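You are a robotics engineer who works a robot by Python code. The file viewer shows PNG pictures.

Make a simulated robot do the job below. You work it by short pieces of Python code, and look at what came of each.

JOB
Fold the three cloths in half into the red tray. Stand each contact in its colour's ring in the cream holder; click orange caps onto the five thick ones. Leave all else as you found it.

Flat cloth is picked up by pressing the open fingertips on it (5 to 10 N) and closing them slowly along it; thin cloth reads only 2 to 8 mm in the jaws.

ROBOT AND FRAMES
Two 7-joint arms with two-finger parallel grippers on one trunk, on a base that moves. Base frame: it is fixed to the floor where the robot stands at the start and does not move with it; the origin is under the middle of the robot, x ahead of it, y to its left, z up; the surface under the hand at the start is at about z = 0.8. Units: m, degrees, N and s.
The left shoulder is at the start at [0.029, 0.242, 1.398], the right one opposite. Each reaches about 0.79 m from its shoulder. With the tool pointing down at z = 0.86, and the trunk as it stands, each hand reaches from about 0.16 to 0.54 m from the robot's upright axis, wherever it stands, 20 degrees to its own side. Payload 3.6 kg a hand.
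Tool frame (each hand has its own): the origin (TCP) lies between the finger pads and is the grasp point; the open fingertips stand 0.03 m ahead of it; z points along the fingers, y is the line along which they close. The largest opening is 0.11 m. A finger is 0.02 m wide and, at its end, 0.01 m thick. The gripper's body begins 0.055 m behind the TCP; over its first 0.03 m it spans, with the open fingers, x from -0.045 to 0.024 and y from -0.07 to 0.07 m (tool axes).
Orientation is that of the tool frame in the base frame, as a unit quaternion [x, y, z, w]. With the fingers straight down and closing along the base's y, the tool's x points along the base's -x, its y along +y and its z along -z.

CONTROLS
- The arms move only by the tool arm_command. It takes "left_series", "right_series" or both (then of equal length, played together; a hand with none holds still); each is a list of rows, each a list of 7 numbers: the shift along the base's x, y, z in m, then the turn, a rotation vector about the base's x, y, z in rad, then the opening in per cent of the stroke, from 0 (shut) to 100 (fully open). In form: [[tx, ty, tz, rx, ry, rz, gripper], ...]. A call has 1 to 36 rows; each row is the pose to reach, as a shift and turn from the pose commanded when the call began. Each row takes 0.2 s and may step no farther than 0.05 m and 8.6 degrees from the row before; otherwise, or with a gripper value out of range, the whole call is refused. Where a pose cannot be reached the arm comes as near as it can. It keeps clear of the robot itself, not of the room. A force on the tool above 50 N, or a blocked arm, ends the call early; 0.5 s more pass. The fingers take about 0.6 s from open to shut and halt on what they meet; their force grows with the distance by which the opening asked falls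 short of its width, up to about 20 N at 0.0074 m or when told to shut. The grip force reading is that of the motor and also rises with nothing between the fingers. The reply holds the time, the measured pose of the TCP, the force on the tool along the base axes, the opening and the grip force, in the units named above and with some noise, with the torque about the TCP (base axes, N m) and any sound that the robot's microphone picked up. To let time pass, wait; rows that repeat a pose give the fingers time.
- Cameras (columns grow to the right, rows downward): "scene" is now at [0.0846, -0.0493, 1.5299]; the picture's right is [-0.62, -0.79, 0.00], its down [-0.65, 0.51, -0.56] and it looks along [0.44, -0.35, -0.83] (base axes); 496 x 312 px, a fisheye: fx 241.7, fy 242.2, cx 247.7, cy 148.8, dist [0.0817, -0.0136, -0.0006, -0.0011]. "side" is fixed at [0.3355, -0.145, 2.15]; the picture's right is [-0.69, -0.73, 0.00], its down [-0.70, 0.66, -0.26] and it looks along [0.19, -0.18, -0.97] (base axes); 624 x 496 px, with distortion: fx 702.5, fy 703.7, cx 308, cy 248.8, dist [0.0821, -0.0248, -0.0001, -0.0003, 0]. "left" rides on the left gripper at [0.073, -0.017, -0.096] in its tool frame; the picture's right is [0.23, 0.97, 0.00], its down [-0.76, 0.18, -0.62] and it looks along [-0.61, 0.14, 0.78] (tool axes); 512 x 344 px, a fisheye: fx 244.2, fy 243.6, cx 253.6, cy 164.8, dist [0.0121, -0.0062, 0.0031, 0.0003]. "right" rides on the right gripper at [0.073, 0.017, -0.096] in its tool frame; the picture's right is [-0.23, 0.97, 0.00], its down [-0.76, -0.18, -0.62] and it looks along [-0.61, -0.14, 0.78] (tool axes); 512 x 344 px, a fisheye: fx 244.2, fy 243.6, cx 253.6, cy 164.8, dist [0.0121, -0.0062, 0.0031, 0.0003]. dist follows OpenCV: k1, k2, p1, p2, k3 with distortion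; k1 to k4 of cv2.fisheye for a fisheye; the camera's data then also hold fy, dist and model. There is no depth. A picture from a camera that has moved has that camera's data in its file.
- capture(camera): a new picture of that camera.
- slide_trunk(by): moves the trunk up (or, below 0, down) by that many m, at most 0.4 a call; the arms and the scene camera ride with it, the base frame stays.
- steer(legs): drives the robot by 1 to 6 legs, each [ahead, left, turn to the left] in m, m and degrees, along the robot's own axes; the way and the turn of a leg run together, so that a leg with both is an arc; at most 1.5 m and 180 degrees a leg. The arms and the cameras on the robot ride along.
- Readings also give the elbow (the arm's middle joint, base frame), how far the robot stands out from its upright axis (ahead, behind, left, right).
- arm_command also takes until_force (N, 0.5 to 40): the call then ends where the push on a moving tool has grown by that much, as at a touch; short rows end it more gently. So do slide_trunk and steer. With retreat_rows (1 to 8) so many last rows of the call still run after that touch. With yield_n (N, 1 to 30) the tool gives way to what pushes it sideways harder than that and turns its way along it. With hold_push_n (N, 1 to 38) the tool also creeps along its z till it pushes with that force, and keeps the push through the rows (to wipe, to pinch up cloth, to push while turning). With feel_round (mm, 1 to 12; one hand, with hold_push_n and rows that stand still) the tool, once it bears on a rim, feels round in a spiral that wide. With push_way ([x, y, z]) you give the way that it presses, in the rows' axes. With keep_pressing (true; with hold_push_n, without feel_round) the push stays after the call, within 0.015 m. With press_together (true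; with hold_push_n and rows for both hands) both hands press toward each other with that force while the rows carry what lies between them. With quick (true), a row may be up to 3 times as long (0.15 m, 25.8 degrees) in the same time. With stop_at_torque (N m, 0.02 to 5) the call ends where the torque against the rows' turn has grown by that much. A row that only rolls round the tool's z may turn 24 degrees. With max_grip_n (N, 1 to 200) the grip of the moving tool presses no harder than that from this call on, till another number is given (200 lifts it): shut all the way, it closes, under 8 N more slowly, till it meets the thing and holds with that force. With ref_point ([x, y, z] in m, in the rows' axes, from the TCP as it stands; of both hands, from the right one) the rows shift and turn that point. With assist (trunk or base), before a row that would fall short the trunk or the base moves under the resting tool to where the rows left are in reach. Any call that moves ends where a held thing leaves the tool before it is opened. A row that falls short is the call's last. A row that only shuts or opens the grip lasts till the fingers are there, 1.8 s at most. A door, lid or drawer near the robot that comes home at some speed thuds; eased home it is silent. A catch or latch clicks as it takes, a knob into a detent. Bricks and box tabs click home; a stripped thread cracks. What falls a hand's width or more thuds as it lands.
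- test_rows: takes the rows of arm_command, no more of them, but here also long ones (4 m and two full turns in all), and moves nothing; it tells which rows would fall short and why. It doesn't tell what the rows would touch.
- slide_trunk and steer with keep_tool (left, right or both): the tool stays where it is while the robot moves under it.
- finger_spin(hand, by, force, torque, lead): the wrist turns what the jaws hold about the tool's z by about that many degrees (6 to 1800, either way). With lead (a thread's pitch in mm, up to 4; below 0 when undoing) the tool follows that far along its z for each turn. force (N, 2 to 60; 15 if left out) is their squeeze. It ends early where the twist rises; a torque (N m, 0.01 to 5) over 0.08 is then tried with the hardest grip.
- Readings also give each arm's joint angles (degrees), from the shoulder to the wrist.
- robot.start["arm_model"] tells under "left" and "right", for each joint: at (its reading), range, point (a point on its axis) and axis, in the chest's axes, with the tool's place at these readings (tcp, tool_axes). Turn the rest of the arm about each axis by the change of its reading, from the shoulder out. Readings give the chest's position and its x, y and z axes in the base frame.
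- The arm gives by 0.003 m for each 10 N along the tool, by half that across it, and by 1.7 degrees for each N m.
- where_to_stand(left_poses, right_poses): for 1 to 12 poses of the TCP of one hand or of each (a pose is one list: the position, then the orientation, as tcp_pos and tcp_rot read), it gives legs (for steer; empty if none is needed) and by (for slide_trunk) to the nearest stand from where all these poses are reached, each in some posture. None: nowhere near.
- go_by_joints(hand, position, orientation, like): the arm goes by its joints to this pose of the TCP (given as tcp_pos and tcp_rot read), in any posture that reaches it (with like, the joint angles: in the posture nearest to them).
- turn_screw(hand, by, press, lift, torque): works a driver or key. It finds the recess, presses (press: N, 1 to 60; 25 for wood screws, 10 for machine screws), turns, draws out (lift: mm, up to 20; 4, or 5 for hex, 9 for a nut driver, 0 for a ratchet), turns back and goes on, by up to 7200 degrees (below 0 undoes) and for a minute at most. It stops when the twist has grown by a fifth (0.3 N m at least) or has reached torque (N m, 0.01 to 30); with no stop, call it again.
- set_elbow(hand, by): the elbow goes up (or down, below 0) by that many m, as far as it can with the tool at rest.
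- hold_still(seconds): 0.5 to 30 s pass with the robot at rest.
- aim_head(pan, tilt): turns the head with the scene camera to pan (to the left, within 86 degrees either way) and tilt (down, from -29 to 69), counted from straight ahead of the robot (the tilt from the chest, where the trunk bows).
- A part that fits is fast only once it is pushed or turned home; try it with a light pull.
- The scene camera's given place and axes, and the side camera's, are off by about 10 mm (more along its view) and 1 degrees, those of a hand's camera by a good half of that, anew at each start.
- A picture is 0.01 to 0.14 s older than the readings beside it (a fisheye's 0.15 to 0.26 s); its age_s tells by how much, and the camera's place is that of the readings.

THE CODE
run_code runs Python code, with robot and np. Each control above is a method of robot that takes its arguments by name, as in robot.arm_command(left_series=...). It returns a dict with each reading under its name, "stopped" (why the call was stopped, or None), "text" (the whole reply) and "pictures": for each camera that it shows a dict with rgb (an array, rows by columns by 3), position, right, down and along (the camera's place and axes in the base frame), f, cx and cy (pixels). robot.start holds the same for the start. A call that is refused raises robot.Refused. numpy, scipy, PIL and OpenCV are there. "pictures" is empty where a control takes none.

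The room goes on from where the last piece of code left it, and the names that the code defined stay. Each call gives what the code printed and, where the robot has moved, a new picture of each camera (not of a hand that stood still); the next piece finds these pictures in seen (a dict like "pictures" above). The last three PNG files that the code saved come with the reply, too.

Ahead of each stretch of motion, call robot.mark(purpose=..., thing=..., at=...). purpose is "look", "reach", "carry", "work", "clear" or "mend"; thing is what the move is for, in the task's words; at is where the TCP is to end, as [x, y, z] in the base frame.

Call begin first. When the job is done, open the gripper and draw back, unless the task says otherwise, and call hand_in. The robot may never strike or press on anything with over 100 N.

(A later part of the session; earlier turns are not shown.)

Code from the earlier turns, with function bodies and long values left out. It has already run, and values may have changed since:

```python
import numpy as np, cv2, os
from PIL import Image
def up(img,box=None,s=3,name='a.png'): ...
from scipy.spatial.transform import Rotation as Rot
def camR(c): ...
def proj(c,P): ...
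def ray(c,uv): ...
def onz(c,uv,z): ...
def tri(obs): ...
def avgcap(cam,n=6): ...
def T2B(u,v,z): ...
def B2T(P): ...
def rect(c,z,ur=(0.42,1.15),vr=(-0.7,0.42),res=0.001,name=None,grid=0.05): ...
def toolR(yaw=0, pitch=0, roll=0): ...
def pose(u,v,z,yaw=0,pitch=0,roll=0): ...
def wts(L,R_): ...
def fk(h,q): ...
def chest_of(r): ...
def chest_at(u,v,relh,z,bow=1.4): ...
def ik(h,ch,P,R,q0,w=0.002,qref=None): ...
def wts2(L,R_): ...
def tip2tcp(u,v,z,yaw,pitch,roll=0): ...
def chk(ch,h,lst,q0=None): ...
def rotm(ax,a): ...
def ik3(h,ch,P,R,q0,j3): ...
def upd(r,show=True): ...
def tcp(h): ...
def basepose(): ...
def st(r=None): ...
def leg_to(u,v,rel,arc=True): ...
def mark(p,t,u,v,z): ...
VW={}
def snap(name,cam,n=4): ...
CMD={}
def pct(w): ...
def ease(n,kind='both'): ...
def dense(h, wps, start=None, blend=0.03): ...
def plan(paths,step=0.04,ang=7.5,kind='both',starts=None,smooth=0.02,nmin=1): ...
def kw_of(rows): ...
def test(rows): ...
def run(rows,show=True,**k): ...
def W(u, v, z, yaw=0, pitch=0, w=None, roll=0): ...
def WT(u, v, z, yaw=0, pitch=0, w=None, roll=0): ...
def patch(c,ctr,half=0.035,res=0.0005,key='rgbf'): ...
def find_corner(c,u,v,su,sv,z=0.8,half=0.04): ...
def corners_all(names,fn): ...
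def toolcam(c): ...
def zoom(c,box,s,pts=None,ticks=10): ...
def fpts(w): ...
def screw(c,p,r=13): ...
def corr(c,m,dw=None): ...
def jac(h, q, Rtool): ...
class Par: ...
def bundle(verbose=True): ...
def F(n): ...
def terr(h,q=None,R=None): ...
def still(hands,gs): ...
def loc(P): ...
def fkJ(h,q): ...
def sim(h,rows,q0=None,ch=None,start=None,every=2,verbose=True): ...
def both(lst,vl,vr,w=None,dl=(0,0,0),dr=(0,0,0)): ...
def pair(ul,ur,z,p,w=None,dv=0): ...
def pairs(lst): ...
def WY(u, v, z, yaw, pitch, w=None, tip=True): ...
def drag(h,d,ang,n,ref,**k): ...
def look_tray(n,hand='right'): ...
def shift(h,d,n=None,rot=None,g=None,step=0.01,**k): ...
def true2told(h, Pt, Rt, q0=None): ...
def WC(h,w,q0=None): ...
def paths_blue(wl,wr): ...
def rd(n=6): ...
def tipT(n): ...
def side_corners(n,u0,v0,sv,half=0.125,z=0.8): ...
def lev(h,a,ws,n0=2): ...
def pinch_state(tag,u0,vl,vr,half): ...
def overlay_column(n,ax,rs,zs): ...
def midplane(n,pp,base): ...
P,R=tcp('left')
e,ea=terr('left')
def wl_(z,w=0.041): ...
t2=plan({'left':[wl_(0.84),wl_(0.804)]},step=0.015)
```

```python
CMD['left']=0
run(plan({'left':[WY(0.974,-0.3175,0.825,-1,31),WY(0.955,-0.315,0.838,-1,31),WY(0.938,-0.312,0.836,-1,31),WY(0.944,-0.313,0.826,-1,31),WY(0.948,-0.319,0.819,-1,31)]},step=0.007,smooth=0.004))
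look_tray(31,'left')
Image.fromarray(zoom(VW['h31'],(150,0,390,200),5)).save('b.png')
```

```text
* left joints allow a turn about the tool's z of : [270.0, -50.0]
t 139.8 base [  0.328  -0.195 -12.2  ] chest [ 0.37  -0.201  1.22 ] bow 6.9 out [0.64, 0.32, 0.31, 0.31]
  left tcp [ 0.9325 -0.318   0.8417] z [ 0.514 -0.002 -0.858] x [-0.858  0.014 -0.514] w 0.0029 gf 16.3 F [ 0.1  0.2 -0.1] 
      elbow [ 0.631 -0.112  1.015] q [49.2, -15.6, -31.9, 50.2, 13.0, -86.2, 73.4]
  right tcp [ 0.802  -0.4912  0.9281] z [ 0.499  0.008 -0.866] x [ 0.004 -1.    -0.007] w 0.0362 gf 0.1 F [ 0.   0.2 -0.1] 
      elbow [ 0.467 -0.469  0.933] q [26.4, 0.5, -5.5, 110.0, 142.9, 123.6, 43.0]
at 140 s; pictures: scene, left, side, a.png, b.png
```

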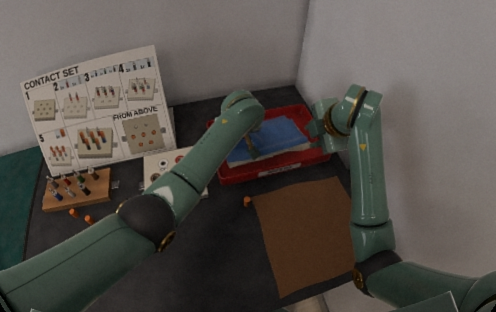

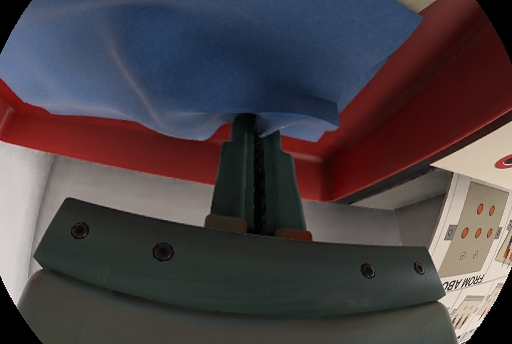

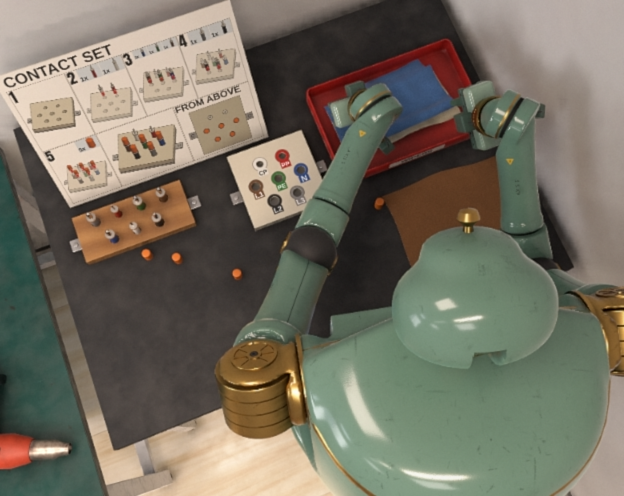

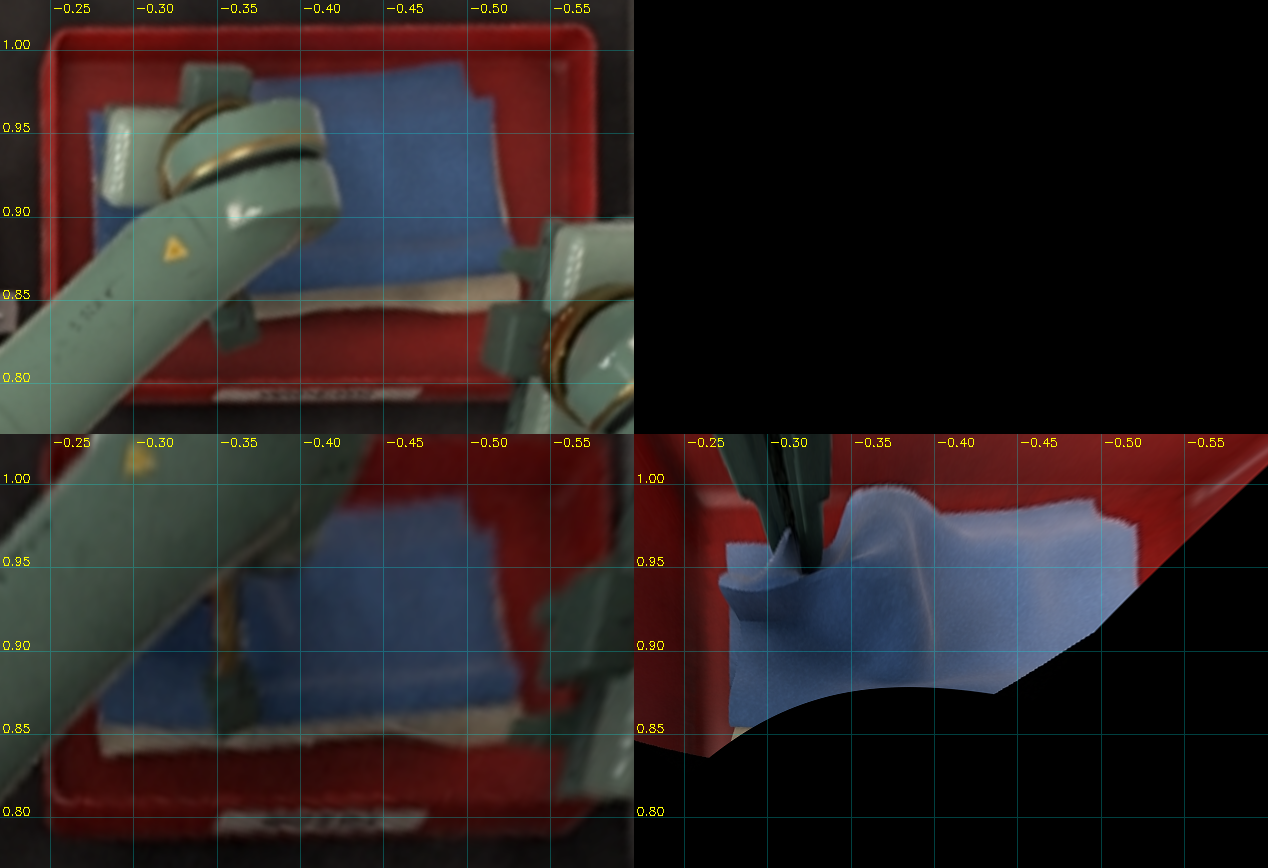

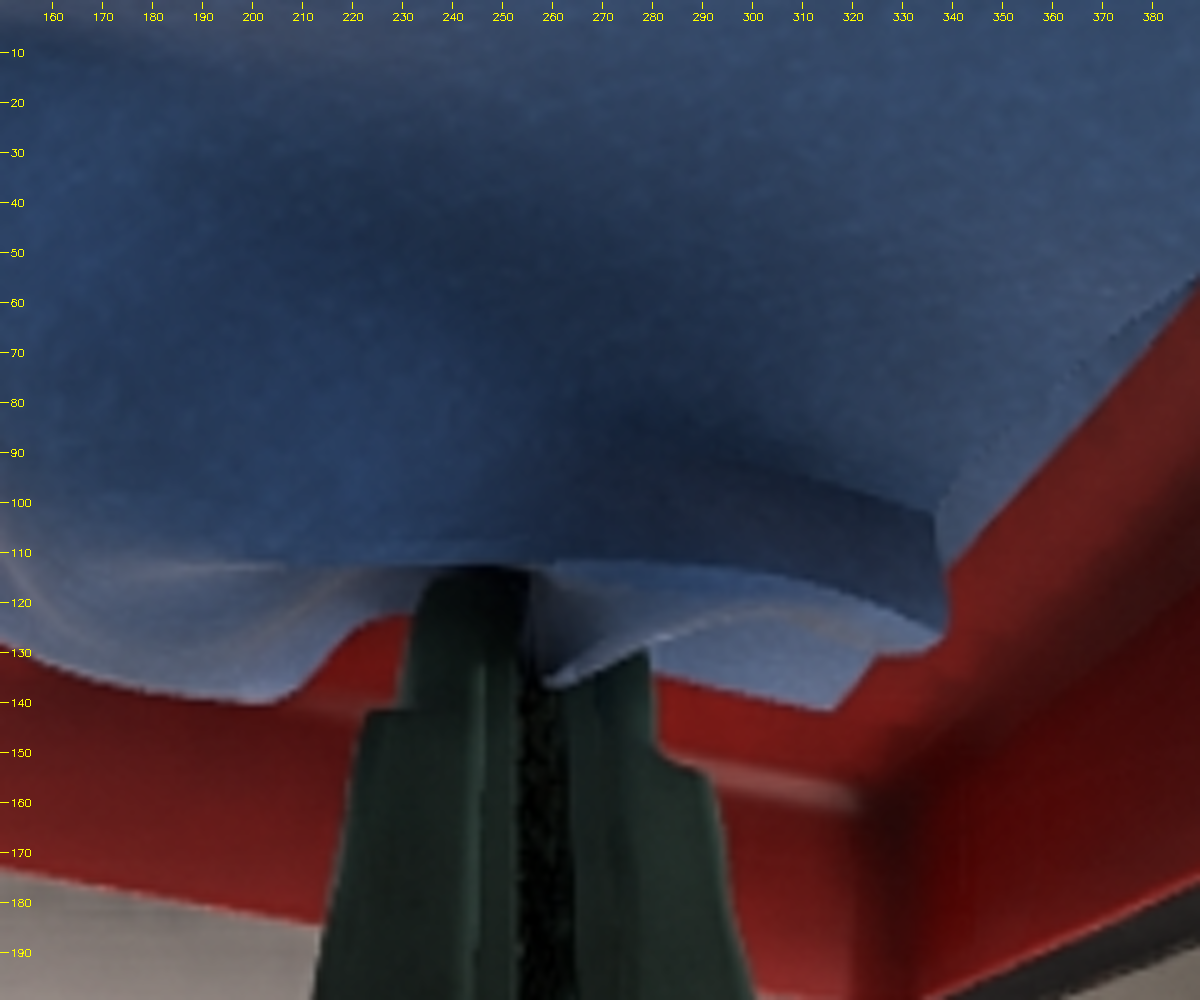

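```python
run(plan({'left':[WY(0.945,-0.325,0.845,-1,31),WY(0.905,-0.347,0.89,-3,31),WY(0.868,-0.36,0.885,-5,31),WY(0.865,-0.352,0.872,-5,31)]},step=0.012,smooth=0.008))
look_tray(32,'left')
```

```text
* left joints allow a turn about the tool's z of : [290.0, -20.0]
t 143.2 base [  0.328  -0.195 -12.2  ] chest [ 0.37  -0.201  1.219] bow 6.9 out [0.57, 0.32, 0.31, 0.31]
  left tcp [ 0.8493 -0.351   0.8979] z [ 0.508 -0.045 -0.86 ] x [-0.857  0.074 -0.51 ] w 0.0029 gf 16.0 F [ 0.   0.4 -0.2] 
      elbow [ 0.612 -0.1    0.99 ] q [43.6, -13.4, -44.2, 75.3, 28.9, -111.8, 88.3]
  right tcp [ 0.802  -0.4912  0.9281] z [ 0.499  0.008 -0.866] x [ 0.004 -1.    -0.007] w 0.0362 gf 0.0 F [-0.1  0.4 -0.2] 
      elbow [ 0.467 -0.47   0.932] q [26.5, 0.6, -5.6, 110.1, 142.9, 123.9, 43.0]
at 143 s; pictures: scene, left, side, a.png
```

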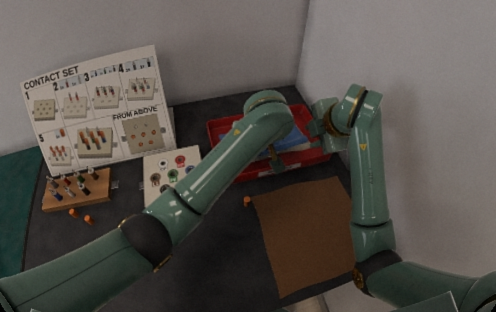

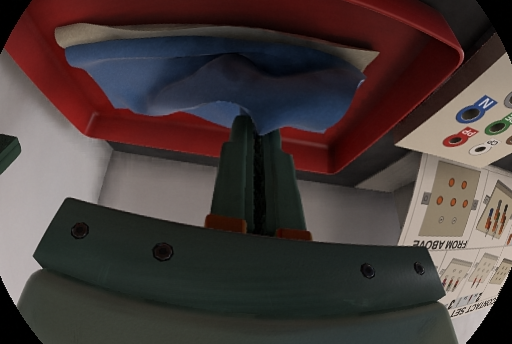

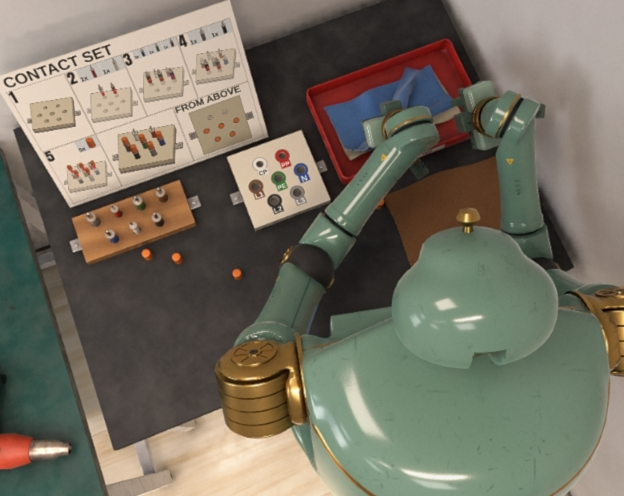

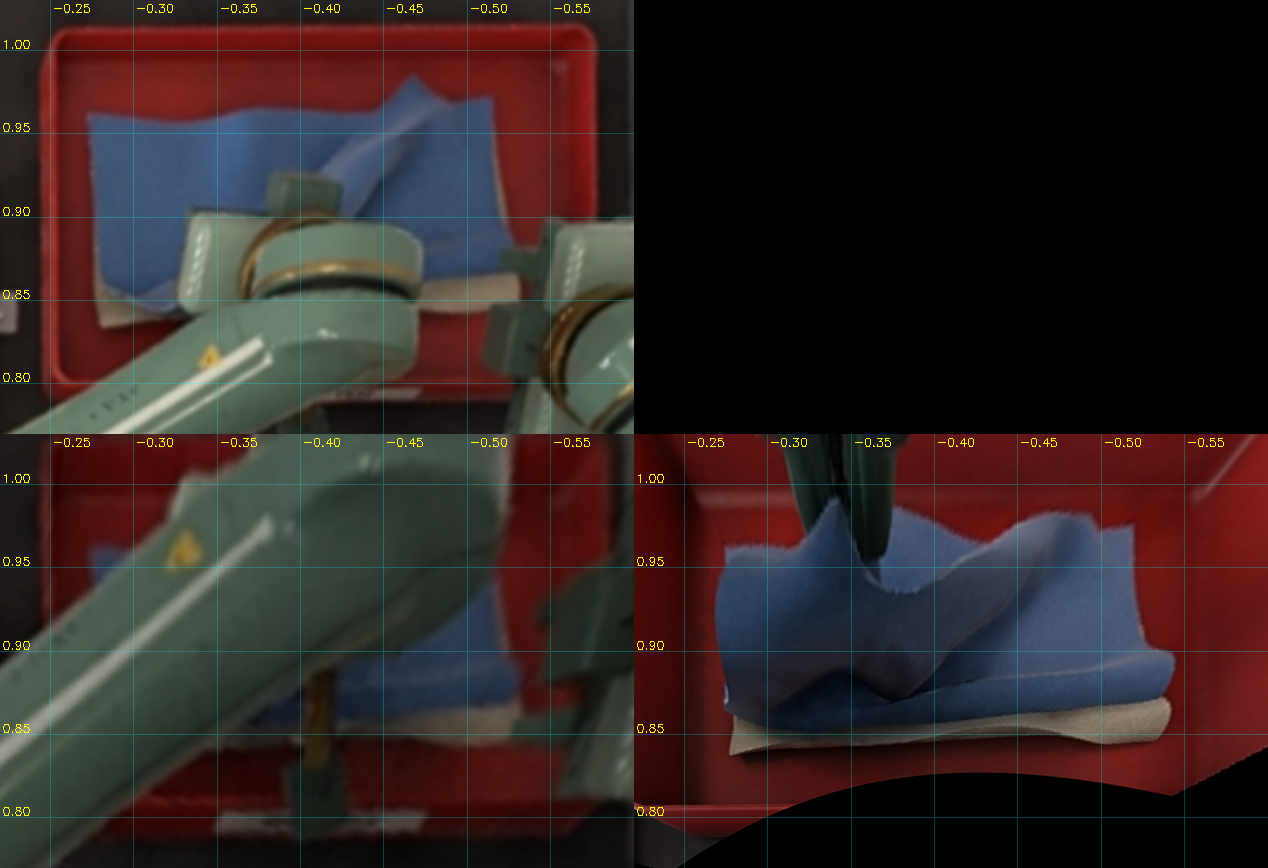

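```python
run(plan({'left':[WY(0.858,-0.342,0.857,-4,31),WY(0.90,-0.333,0.852,-3,31),WY(0.94,-0.322,0.836,-1,31),WY(0.951,-0.320,0.825,-1,31)]},step=0.011,smooth=0.008))
look_tray(33,'left')
Image.fromarray(zoom(VW['h33'],(0,0,450,170),3)).save('b.png')
```

```text
* left joints allow a turn about the tool's z of : [270.0, -100.0]
t 146.4 base [  0.328  -0.195 -12.2  ] chest [ 0.37  -0.202  1.219] bow 6.9 out [0.65, 0.32, 0.3, 0.31]
  left tcp [ 0.9354 -0.3193  0.8508] z [ 0.517 -0.008 -0.856] x [-0.856  0.015 -0.517] w 0.0029 gf 15.7 F [-0.3 -0.1 -0.1] 
      elbow [ 0.653 -0.094  1.025] q [53.7, -10.7, -44.4, 51.3, 25.8, -88.5, 80.7]
  right tcp [ 0.802  -0.4912  0.928 ] z [ 0.499  0.008 -0.866] x [ 0.004 -1.    -0.007] w 0.0362 gf 0.1 F [ 0.1  0.3 -0.5] 
      elbow [ 0.467 -0.47   0.932] q [26.5, 0.6, -5.6, 110.1, 142.9, 123.9, 43.0]
at 146 s; pictures: scene, left, side, a.png, b.png
```

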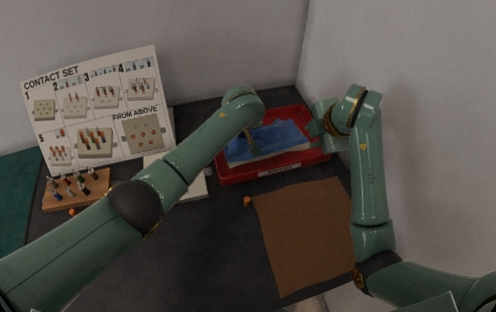

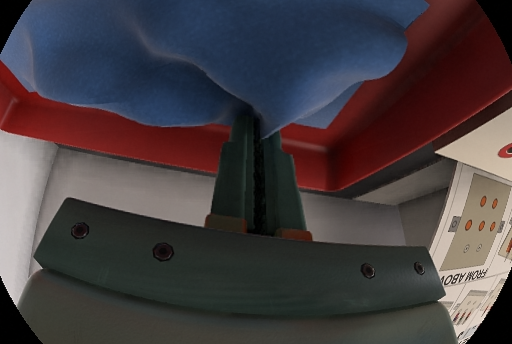

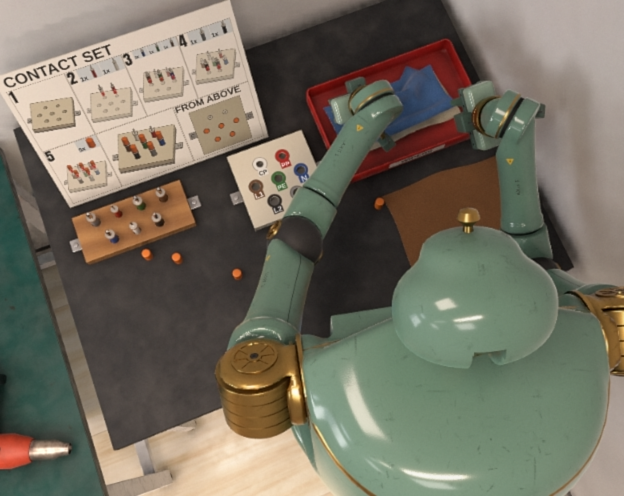

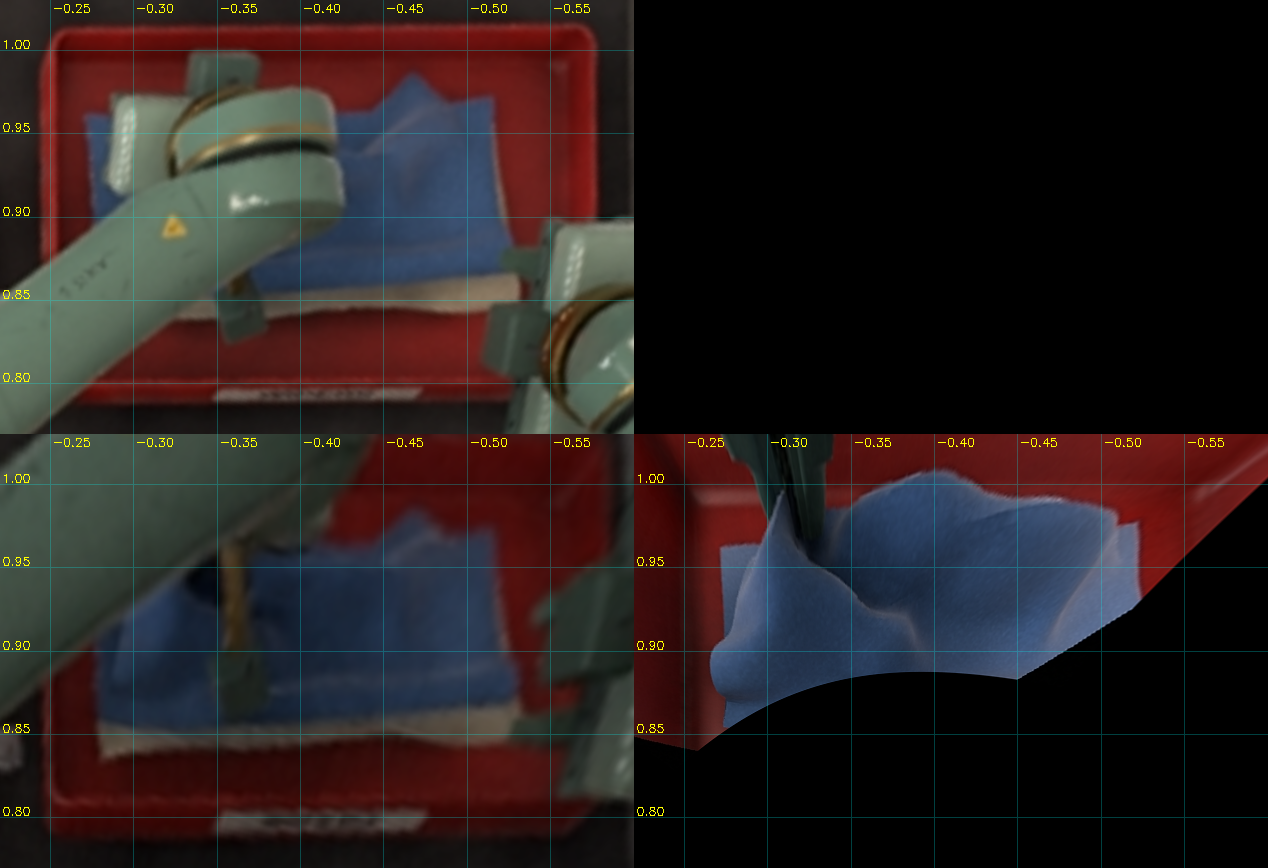

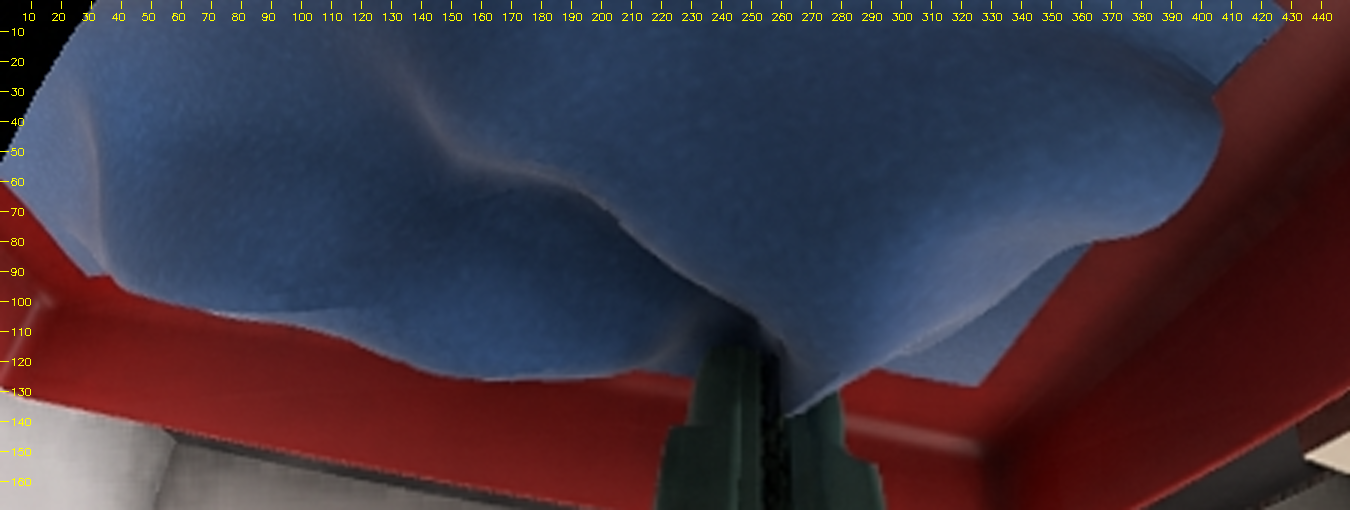

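```python
snap('r33','right',4);snap('s33','side',8);snap('sc33','scene',8)
Image.fromarray(zoom(VW['r33'],(150,20,330,240),5)).save('a.png')
Image.fromarray(np.hstack([zoom(VW['s33'],(380,45,470,140),7),zoom(VW['sc33'],(245,100,335,195),7)])).save('b.png')
```

```text
at 146 s; pictures: a.png, b.png
```

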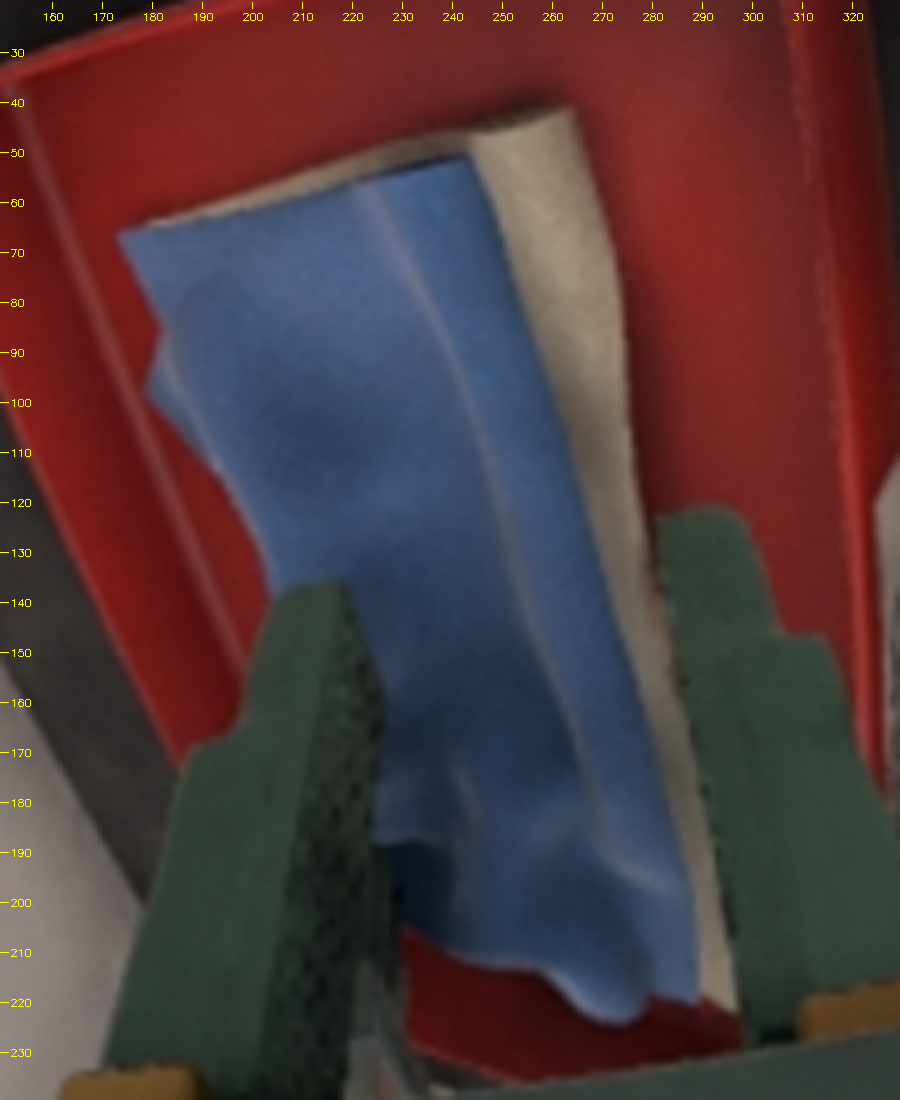

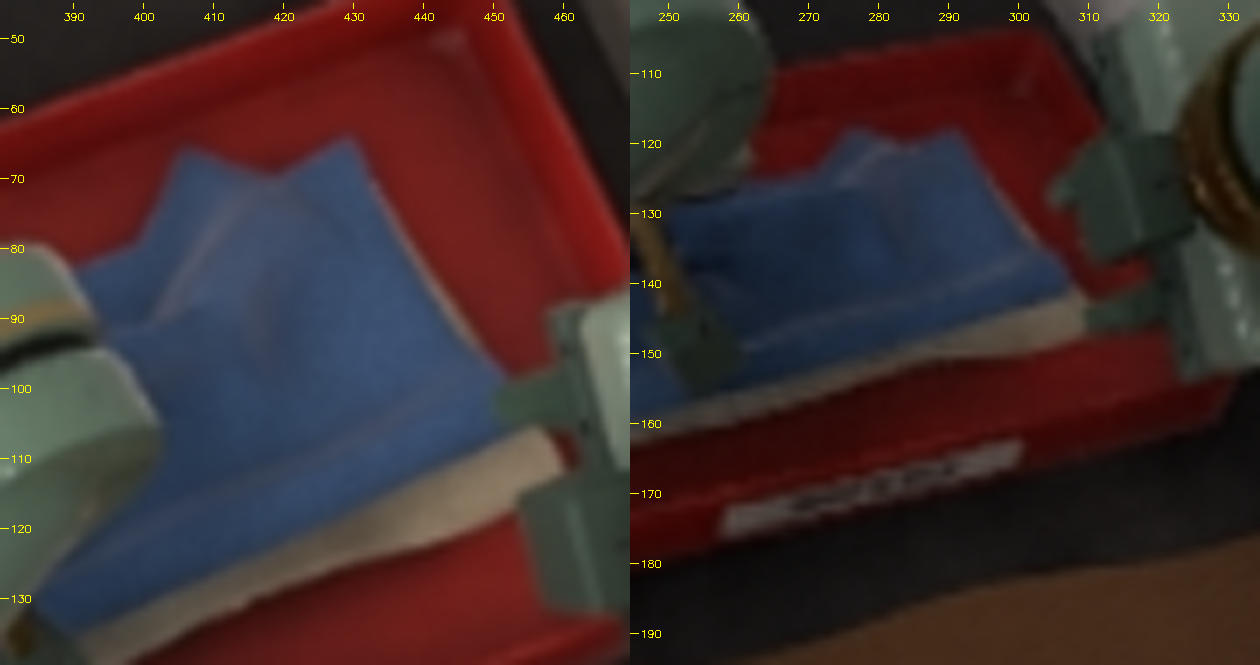

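```python
rows=plan({'left':[WY(0.966,-0.312,0.830,-1,31),WY(0.964,-0.314,0.824,-1,31),WY(0.961,-0.321,0.8195,-1,31)],
           'right':[WT(0.87,-0.492,0.875,88,30,0.015),WT(0.90,-0.492,0.85,85,30,0.004),WT(0.905,-0.492,0.832,85,30,0.004)]},step=0.015,smooth=0.006)
sim('right',rows['right'],every=4)
if test(rows):
    run(rows);look_tray(34,'left')
    Image.fromarray(zoom(VW['h34'],(150,0,420,200),4)).save('b.png')
```

```text
right 0 [ 0.809 -0.491  0.924] [ 27.  -0.  -5. 108. 143. 122.  44.] elbow [ 0.471 -0.466  0.934] err 0.0
   right 4 [ 0.861 -0.492  0.896] [ 33.  -6.  -1.  92. 146. 108.  48.] elbow [ 0.503 -0.444  0.95 ] err 0.0
   right 8 [ 0.89  -0.492  0.858] [ 36.  -9.   3.  79. 149.  94.  54.] elbow [ 0.519 -0.432  0.961] err 0.0
test 9 rows: every row is in reach
  * left joints allow a turn about the tool's z of : [270.0, -100.0]
  * right joints allow a turn about the tool's z of : [30.0, -240.0]
t 148.8 base [  0.328  -0.195 -12.2  ] chest [ 0.37  -0.201  1.22 ] bow 6.9 out [0.66, 0.32, 0.3, 0.3]
  left tcp [ 0.9454 -0.3211  0.8452] z [ 0.517 -0.008 -0.856] x [-0.856  0.015 -0.517] w 0.0029 gf 15.3 F [0.4 0.4 0.3] 
      elbow [ 0.657 -0.102  1.037] q [56.1, -11.9, -44.8, 44.9, 25.1, -83.6, 79.0]
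  right tcp [ 0.8903 -0.4915  0.8586] z [ 0.499 -0.002 -0.867] x [-0.075 -0.996 -0.041] w 0.0043 gf 0.0 F [ 0.3  0.4 -0.2] 
      elbow [ 0.519 -0.431  0.962] q [35.8, -9.3, 3.0, 79.5, 148.2, 94.3, 53.6]
at 149 s; pictures: scene, right, left, side, a.png, b.png
```

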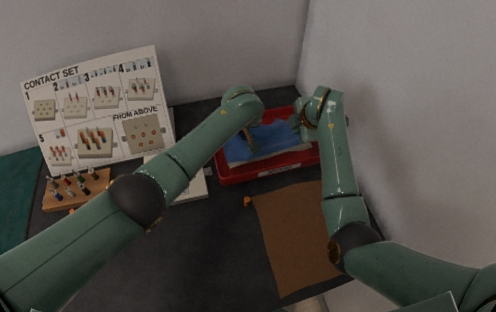

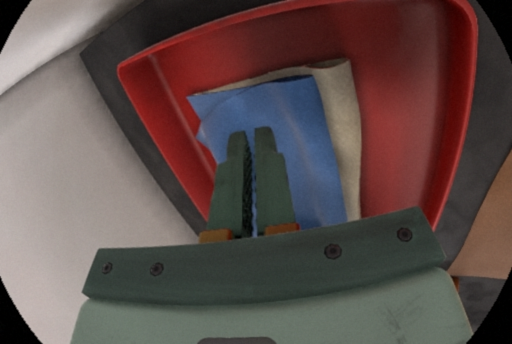

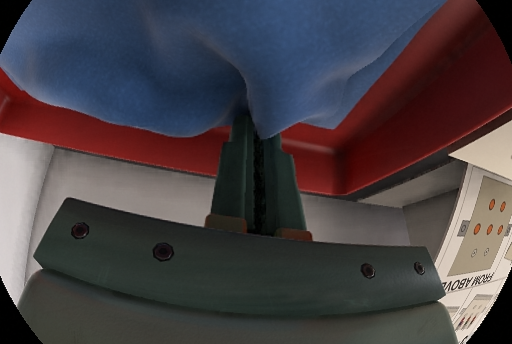

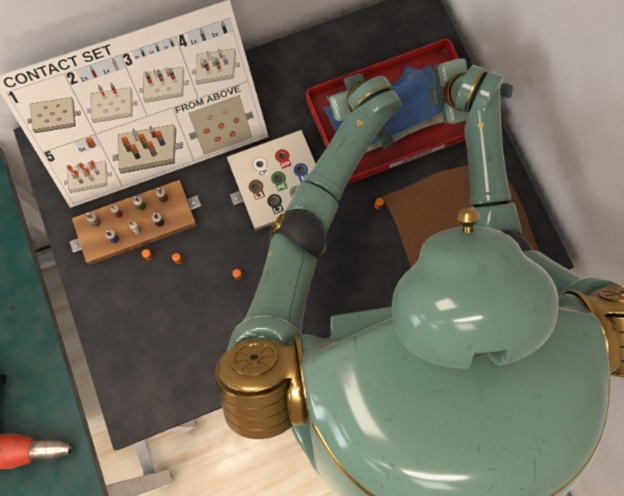

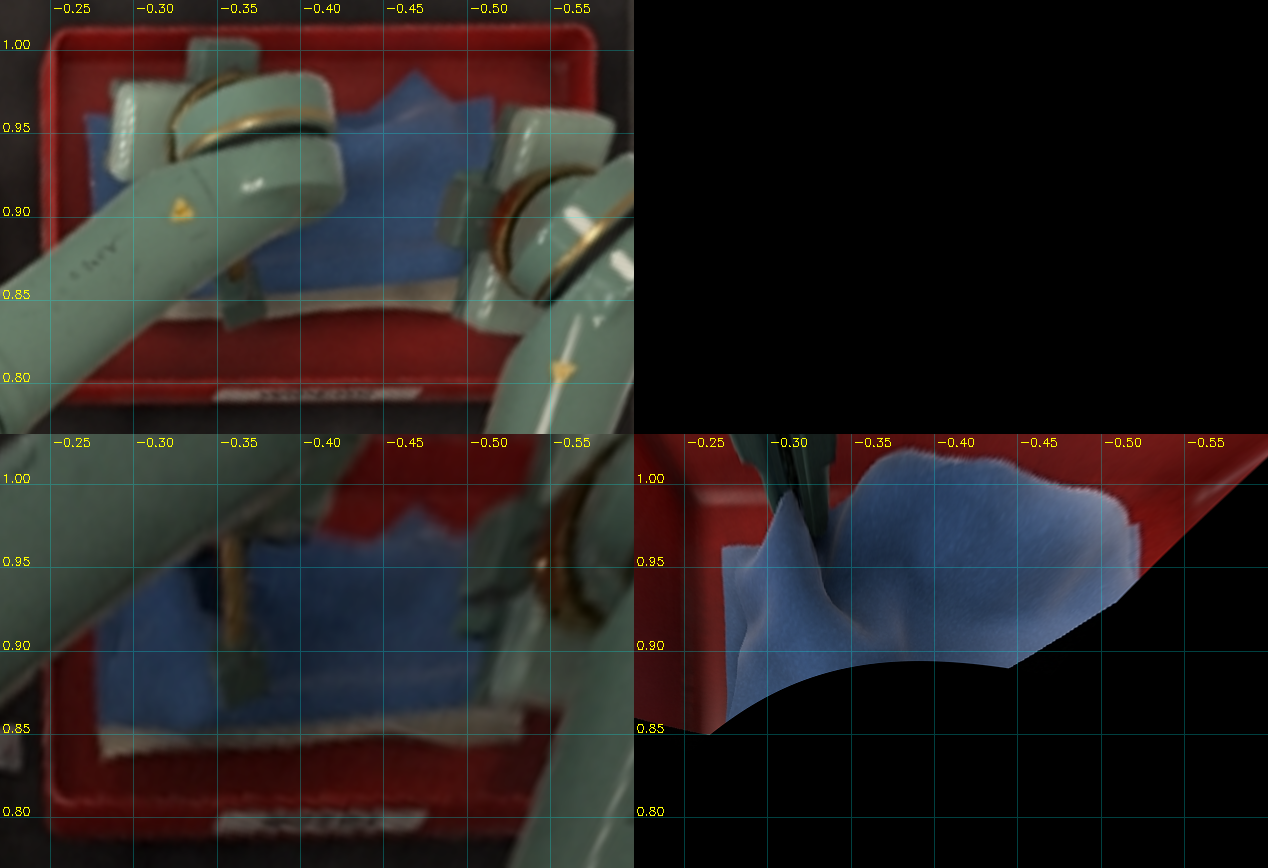

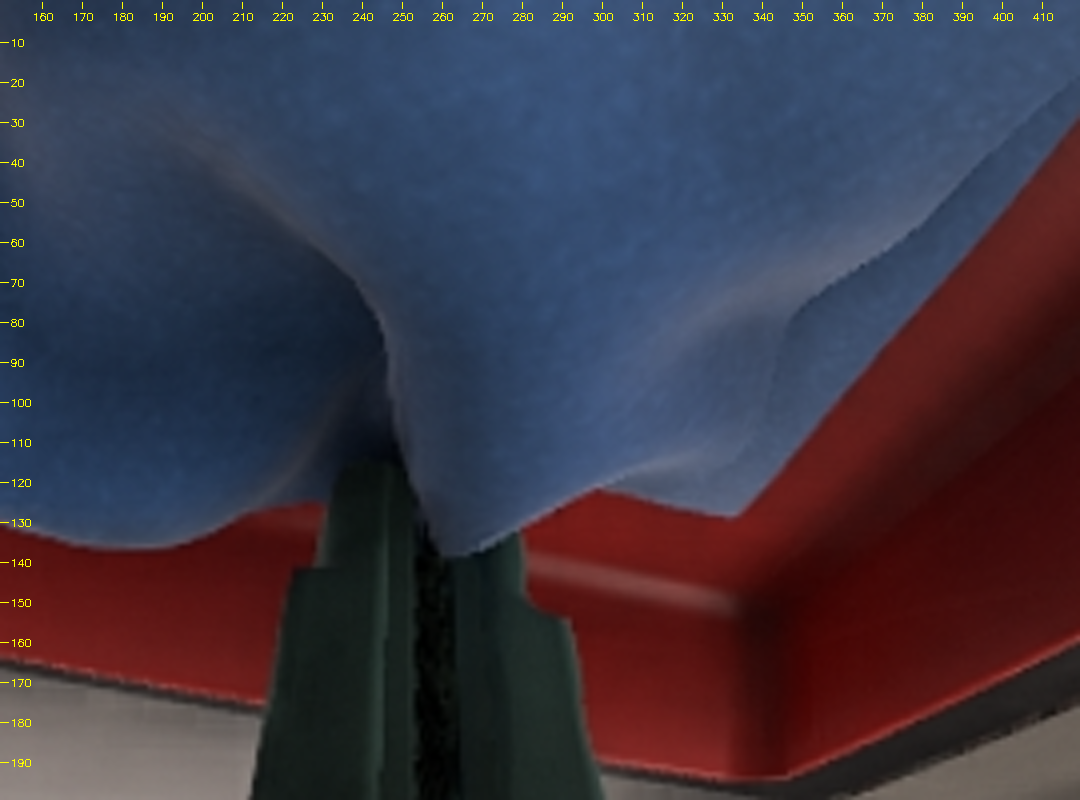

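```python
def drows(h,d,n0,n,g1=None):
    g=CMD[h];return np.array([[0,0,0,0,0,0,g]]*n0+[list(T2B(d[0],d[1],0)*f)+[0,0,0,g if g1 is None else g+(g1-g)*f] for f in np.linspace(0,1,n+1)[1:]],float)
r=run({'left':drows('left',(-0.018,-0.004),7,5),'right':drows('right',(-0.023,-0.004),7,5)},hold_push_n=3,push_way=[0,0,-1])
look_tray(35,'right')
```

```text
* left joints allow a turn about the tool's z of : [270.0, -100.0]
  * right joints allow a turn about the tool's z of : [20.0, -240.0]
t 151.8 base [  0.328  -0.195 -12.2  ] chest [ 0.37  -0.201  1.22 ] bow 6.9 out [0.64, 0.32, 0.3, 0.3]
  left tcp [ 0.9278 -0.3253  0.8362] z [ 0.52  -0.007 -0.854] x [-0.854  0.013 -0.52 ] w 0.0029 gf 16.2 F [1.  0.4 3.3] 
      elbow [ 0.647 -0.1    1.023] q [52.8, -11.8, -45.3, 49.0, 23.4, -85.6, 81.2]
  right tcp [ 0.867  -0.4956  0.8418] z [ 0.5   -0.003 -0.866] x [-0.075 -0.996 -0.04 ] w 0.0043 gf 0.1 F [ 0.5  0.1 -0.1] 
      elbow [ 0.497 -0.426  0.948] q [30.9, -9.2, 3.9, 84.0, 148.9, 93.7, 52.2]
at 152 s; pictures: scene, right, left, side, a.png
```

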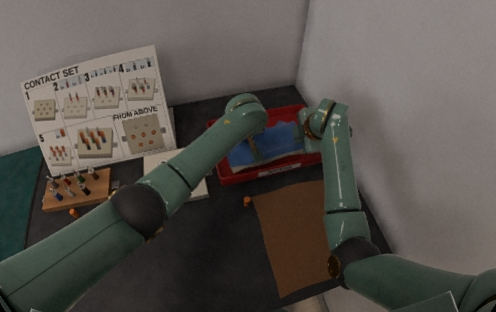

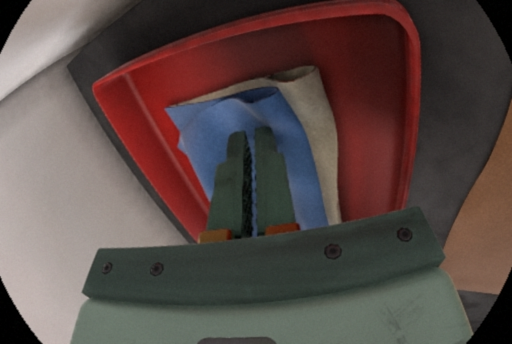

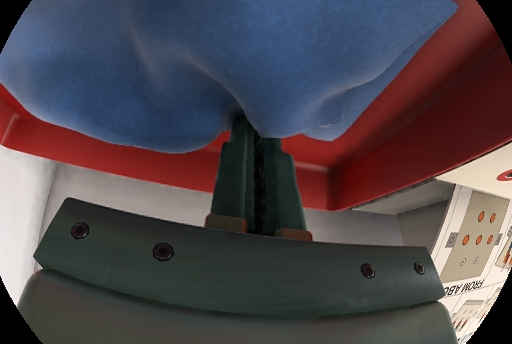

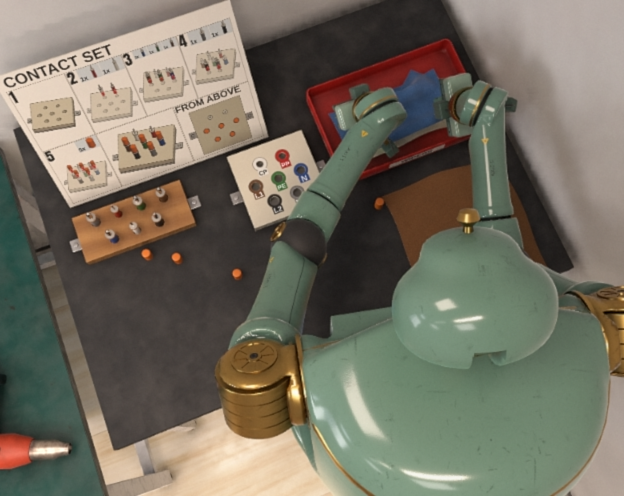

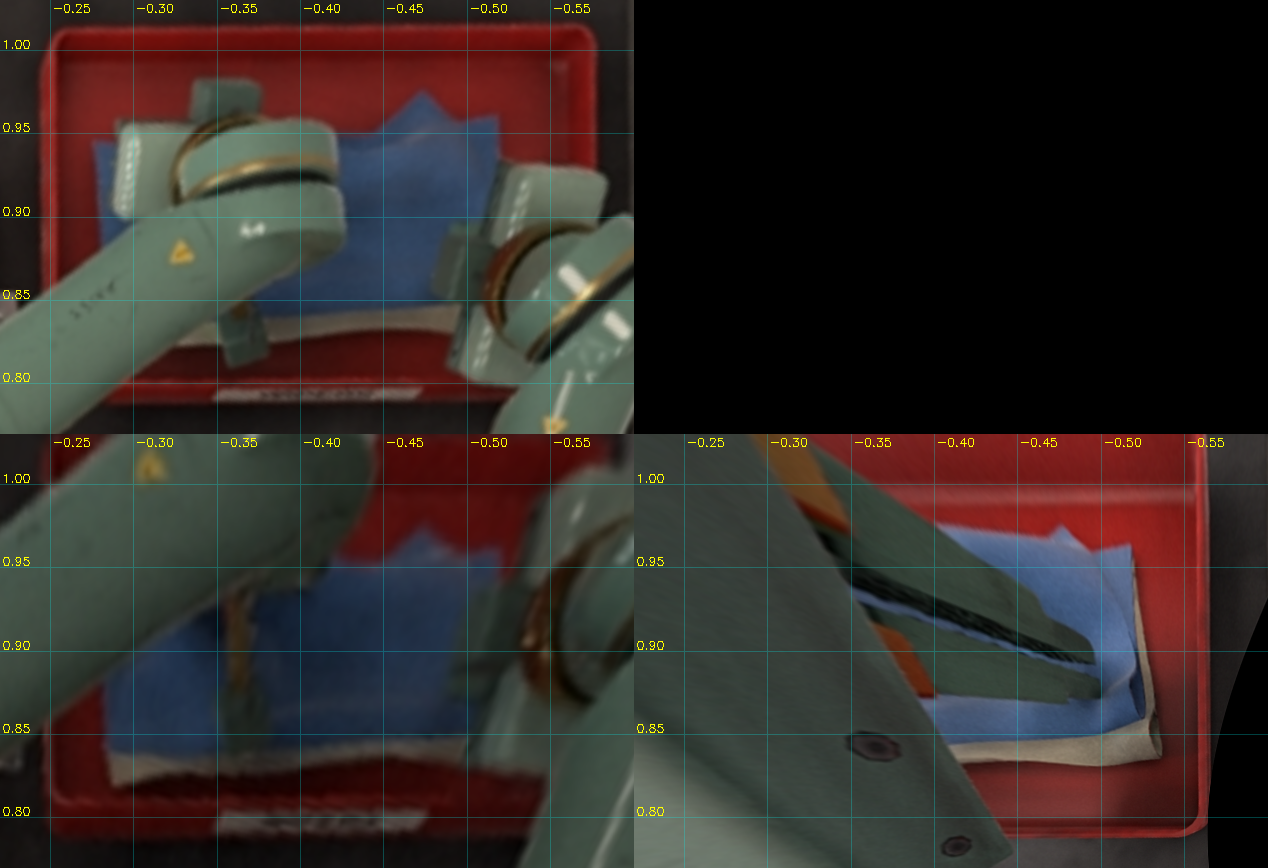

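```python
r=run({'left':np.array([list(T2B(0,0.002*i,0.0012*i))+[0,0,0,pct(0.003+0.006*i)] for i in(1,2,3)],float)},show=False)
Pl,Rl=tcp('left');Pr,Rr=tcp('right')
rows=plan({'left':[(Pl+T2B(0.003,0,0.02),Rl,None),WY(0.92,-0.305,0.89,-15,30,0.03),WT(0.84,-0.28,0.90,-45,22,0.04),WT(0.80,-0.265,0.90,-55,20,0.045)],
           'right':[(Pr+T2B(0,0,0.025),Rr,None),WT(0.93,-0.485,0.855,78,32,0.004),WT(0.972,-0.474,0.85,65,32,0.004),WT(0.977,-0.472,0.826,62,32,0.004)]},step=0.022,smooth=0.008)
sim('right',rows['right'],every=4)
if test(rows):
    run(rows);look_tray(36,'right');snap('l36','left',2)
    Image.fromarray(zoom(VW['h36'],(130,20,330,200),5)).save('b.png')
```

```text
right 0 [ 0.867 -0.496  0.853] [ 31.  -9.   3.  85. 148.  96.  52.] elbow [ 0.499 -0.428  0.949] err 0.0
   right 4 [ 0.913 -0.485  0.88 ] [ 40. -12.   6.  76. 146.  92.  60.] elbow [ 0.538 -0.42   0.977] err 0.0
   right 8 [ 0.954 -0.474  0.875] [ 49. -15.  11.  61. 145.  82.  76.] elbow [ 0.572 -0.413  1.011] err 0.0
   right 11 [ 0.961 -0.472  0.851] [ 50. -15.  14.  54. 146.  75.  82.] elbow [ 0.577 -0.414  1.016] err 0.0
test 12 rows: every row is in reach
  * left joints allow a turn about the tool's z of : [250.0, -20.0]
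  * right joints allow a turn about the tool's z of : [100.0, -260.0]
t 156.3 base [  0.328  -0.195 -12.2  ] chest [ 0.37  -0.201  1.219] bow 6.9 out [0.7, 0.32, 0.3, 0.31]
  left tcp [ 0.7899 -0.2657  0.928 ] z [ 0.34  -0.004 -0.94 ] x [-0.541  0.817 -0.199] w 0.0434 gf 0.1 F [-0.   0.1 -0.1] 
      elbow [ 0.584 -0.063  0.955] q [34.2, -8.0, -37.2, 101.5, 59.2, -153.0, 56.8]
  right tcp [ 0.96   -0.4721  0.8516] z [ 0.529 -0.002 -0.848] x [-0.397 -0.884 -0.246] w 0.0043 gf 0.1 F [ 0.3  0.4 -0.5] 
      elbow [ 0.577 -0.411  1.016] q [49.9, -16.4, 15.1, 54.5, 144.9, 75.4, 80.7]
at 156 s; pictures: scene, right, left, side, a.png, b.png
```

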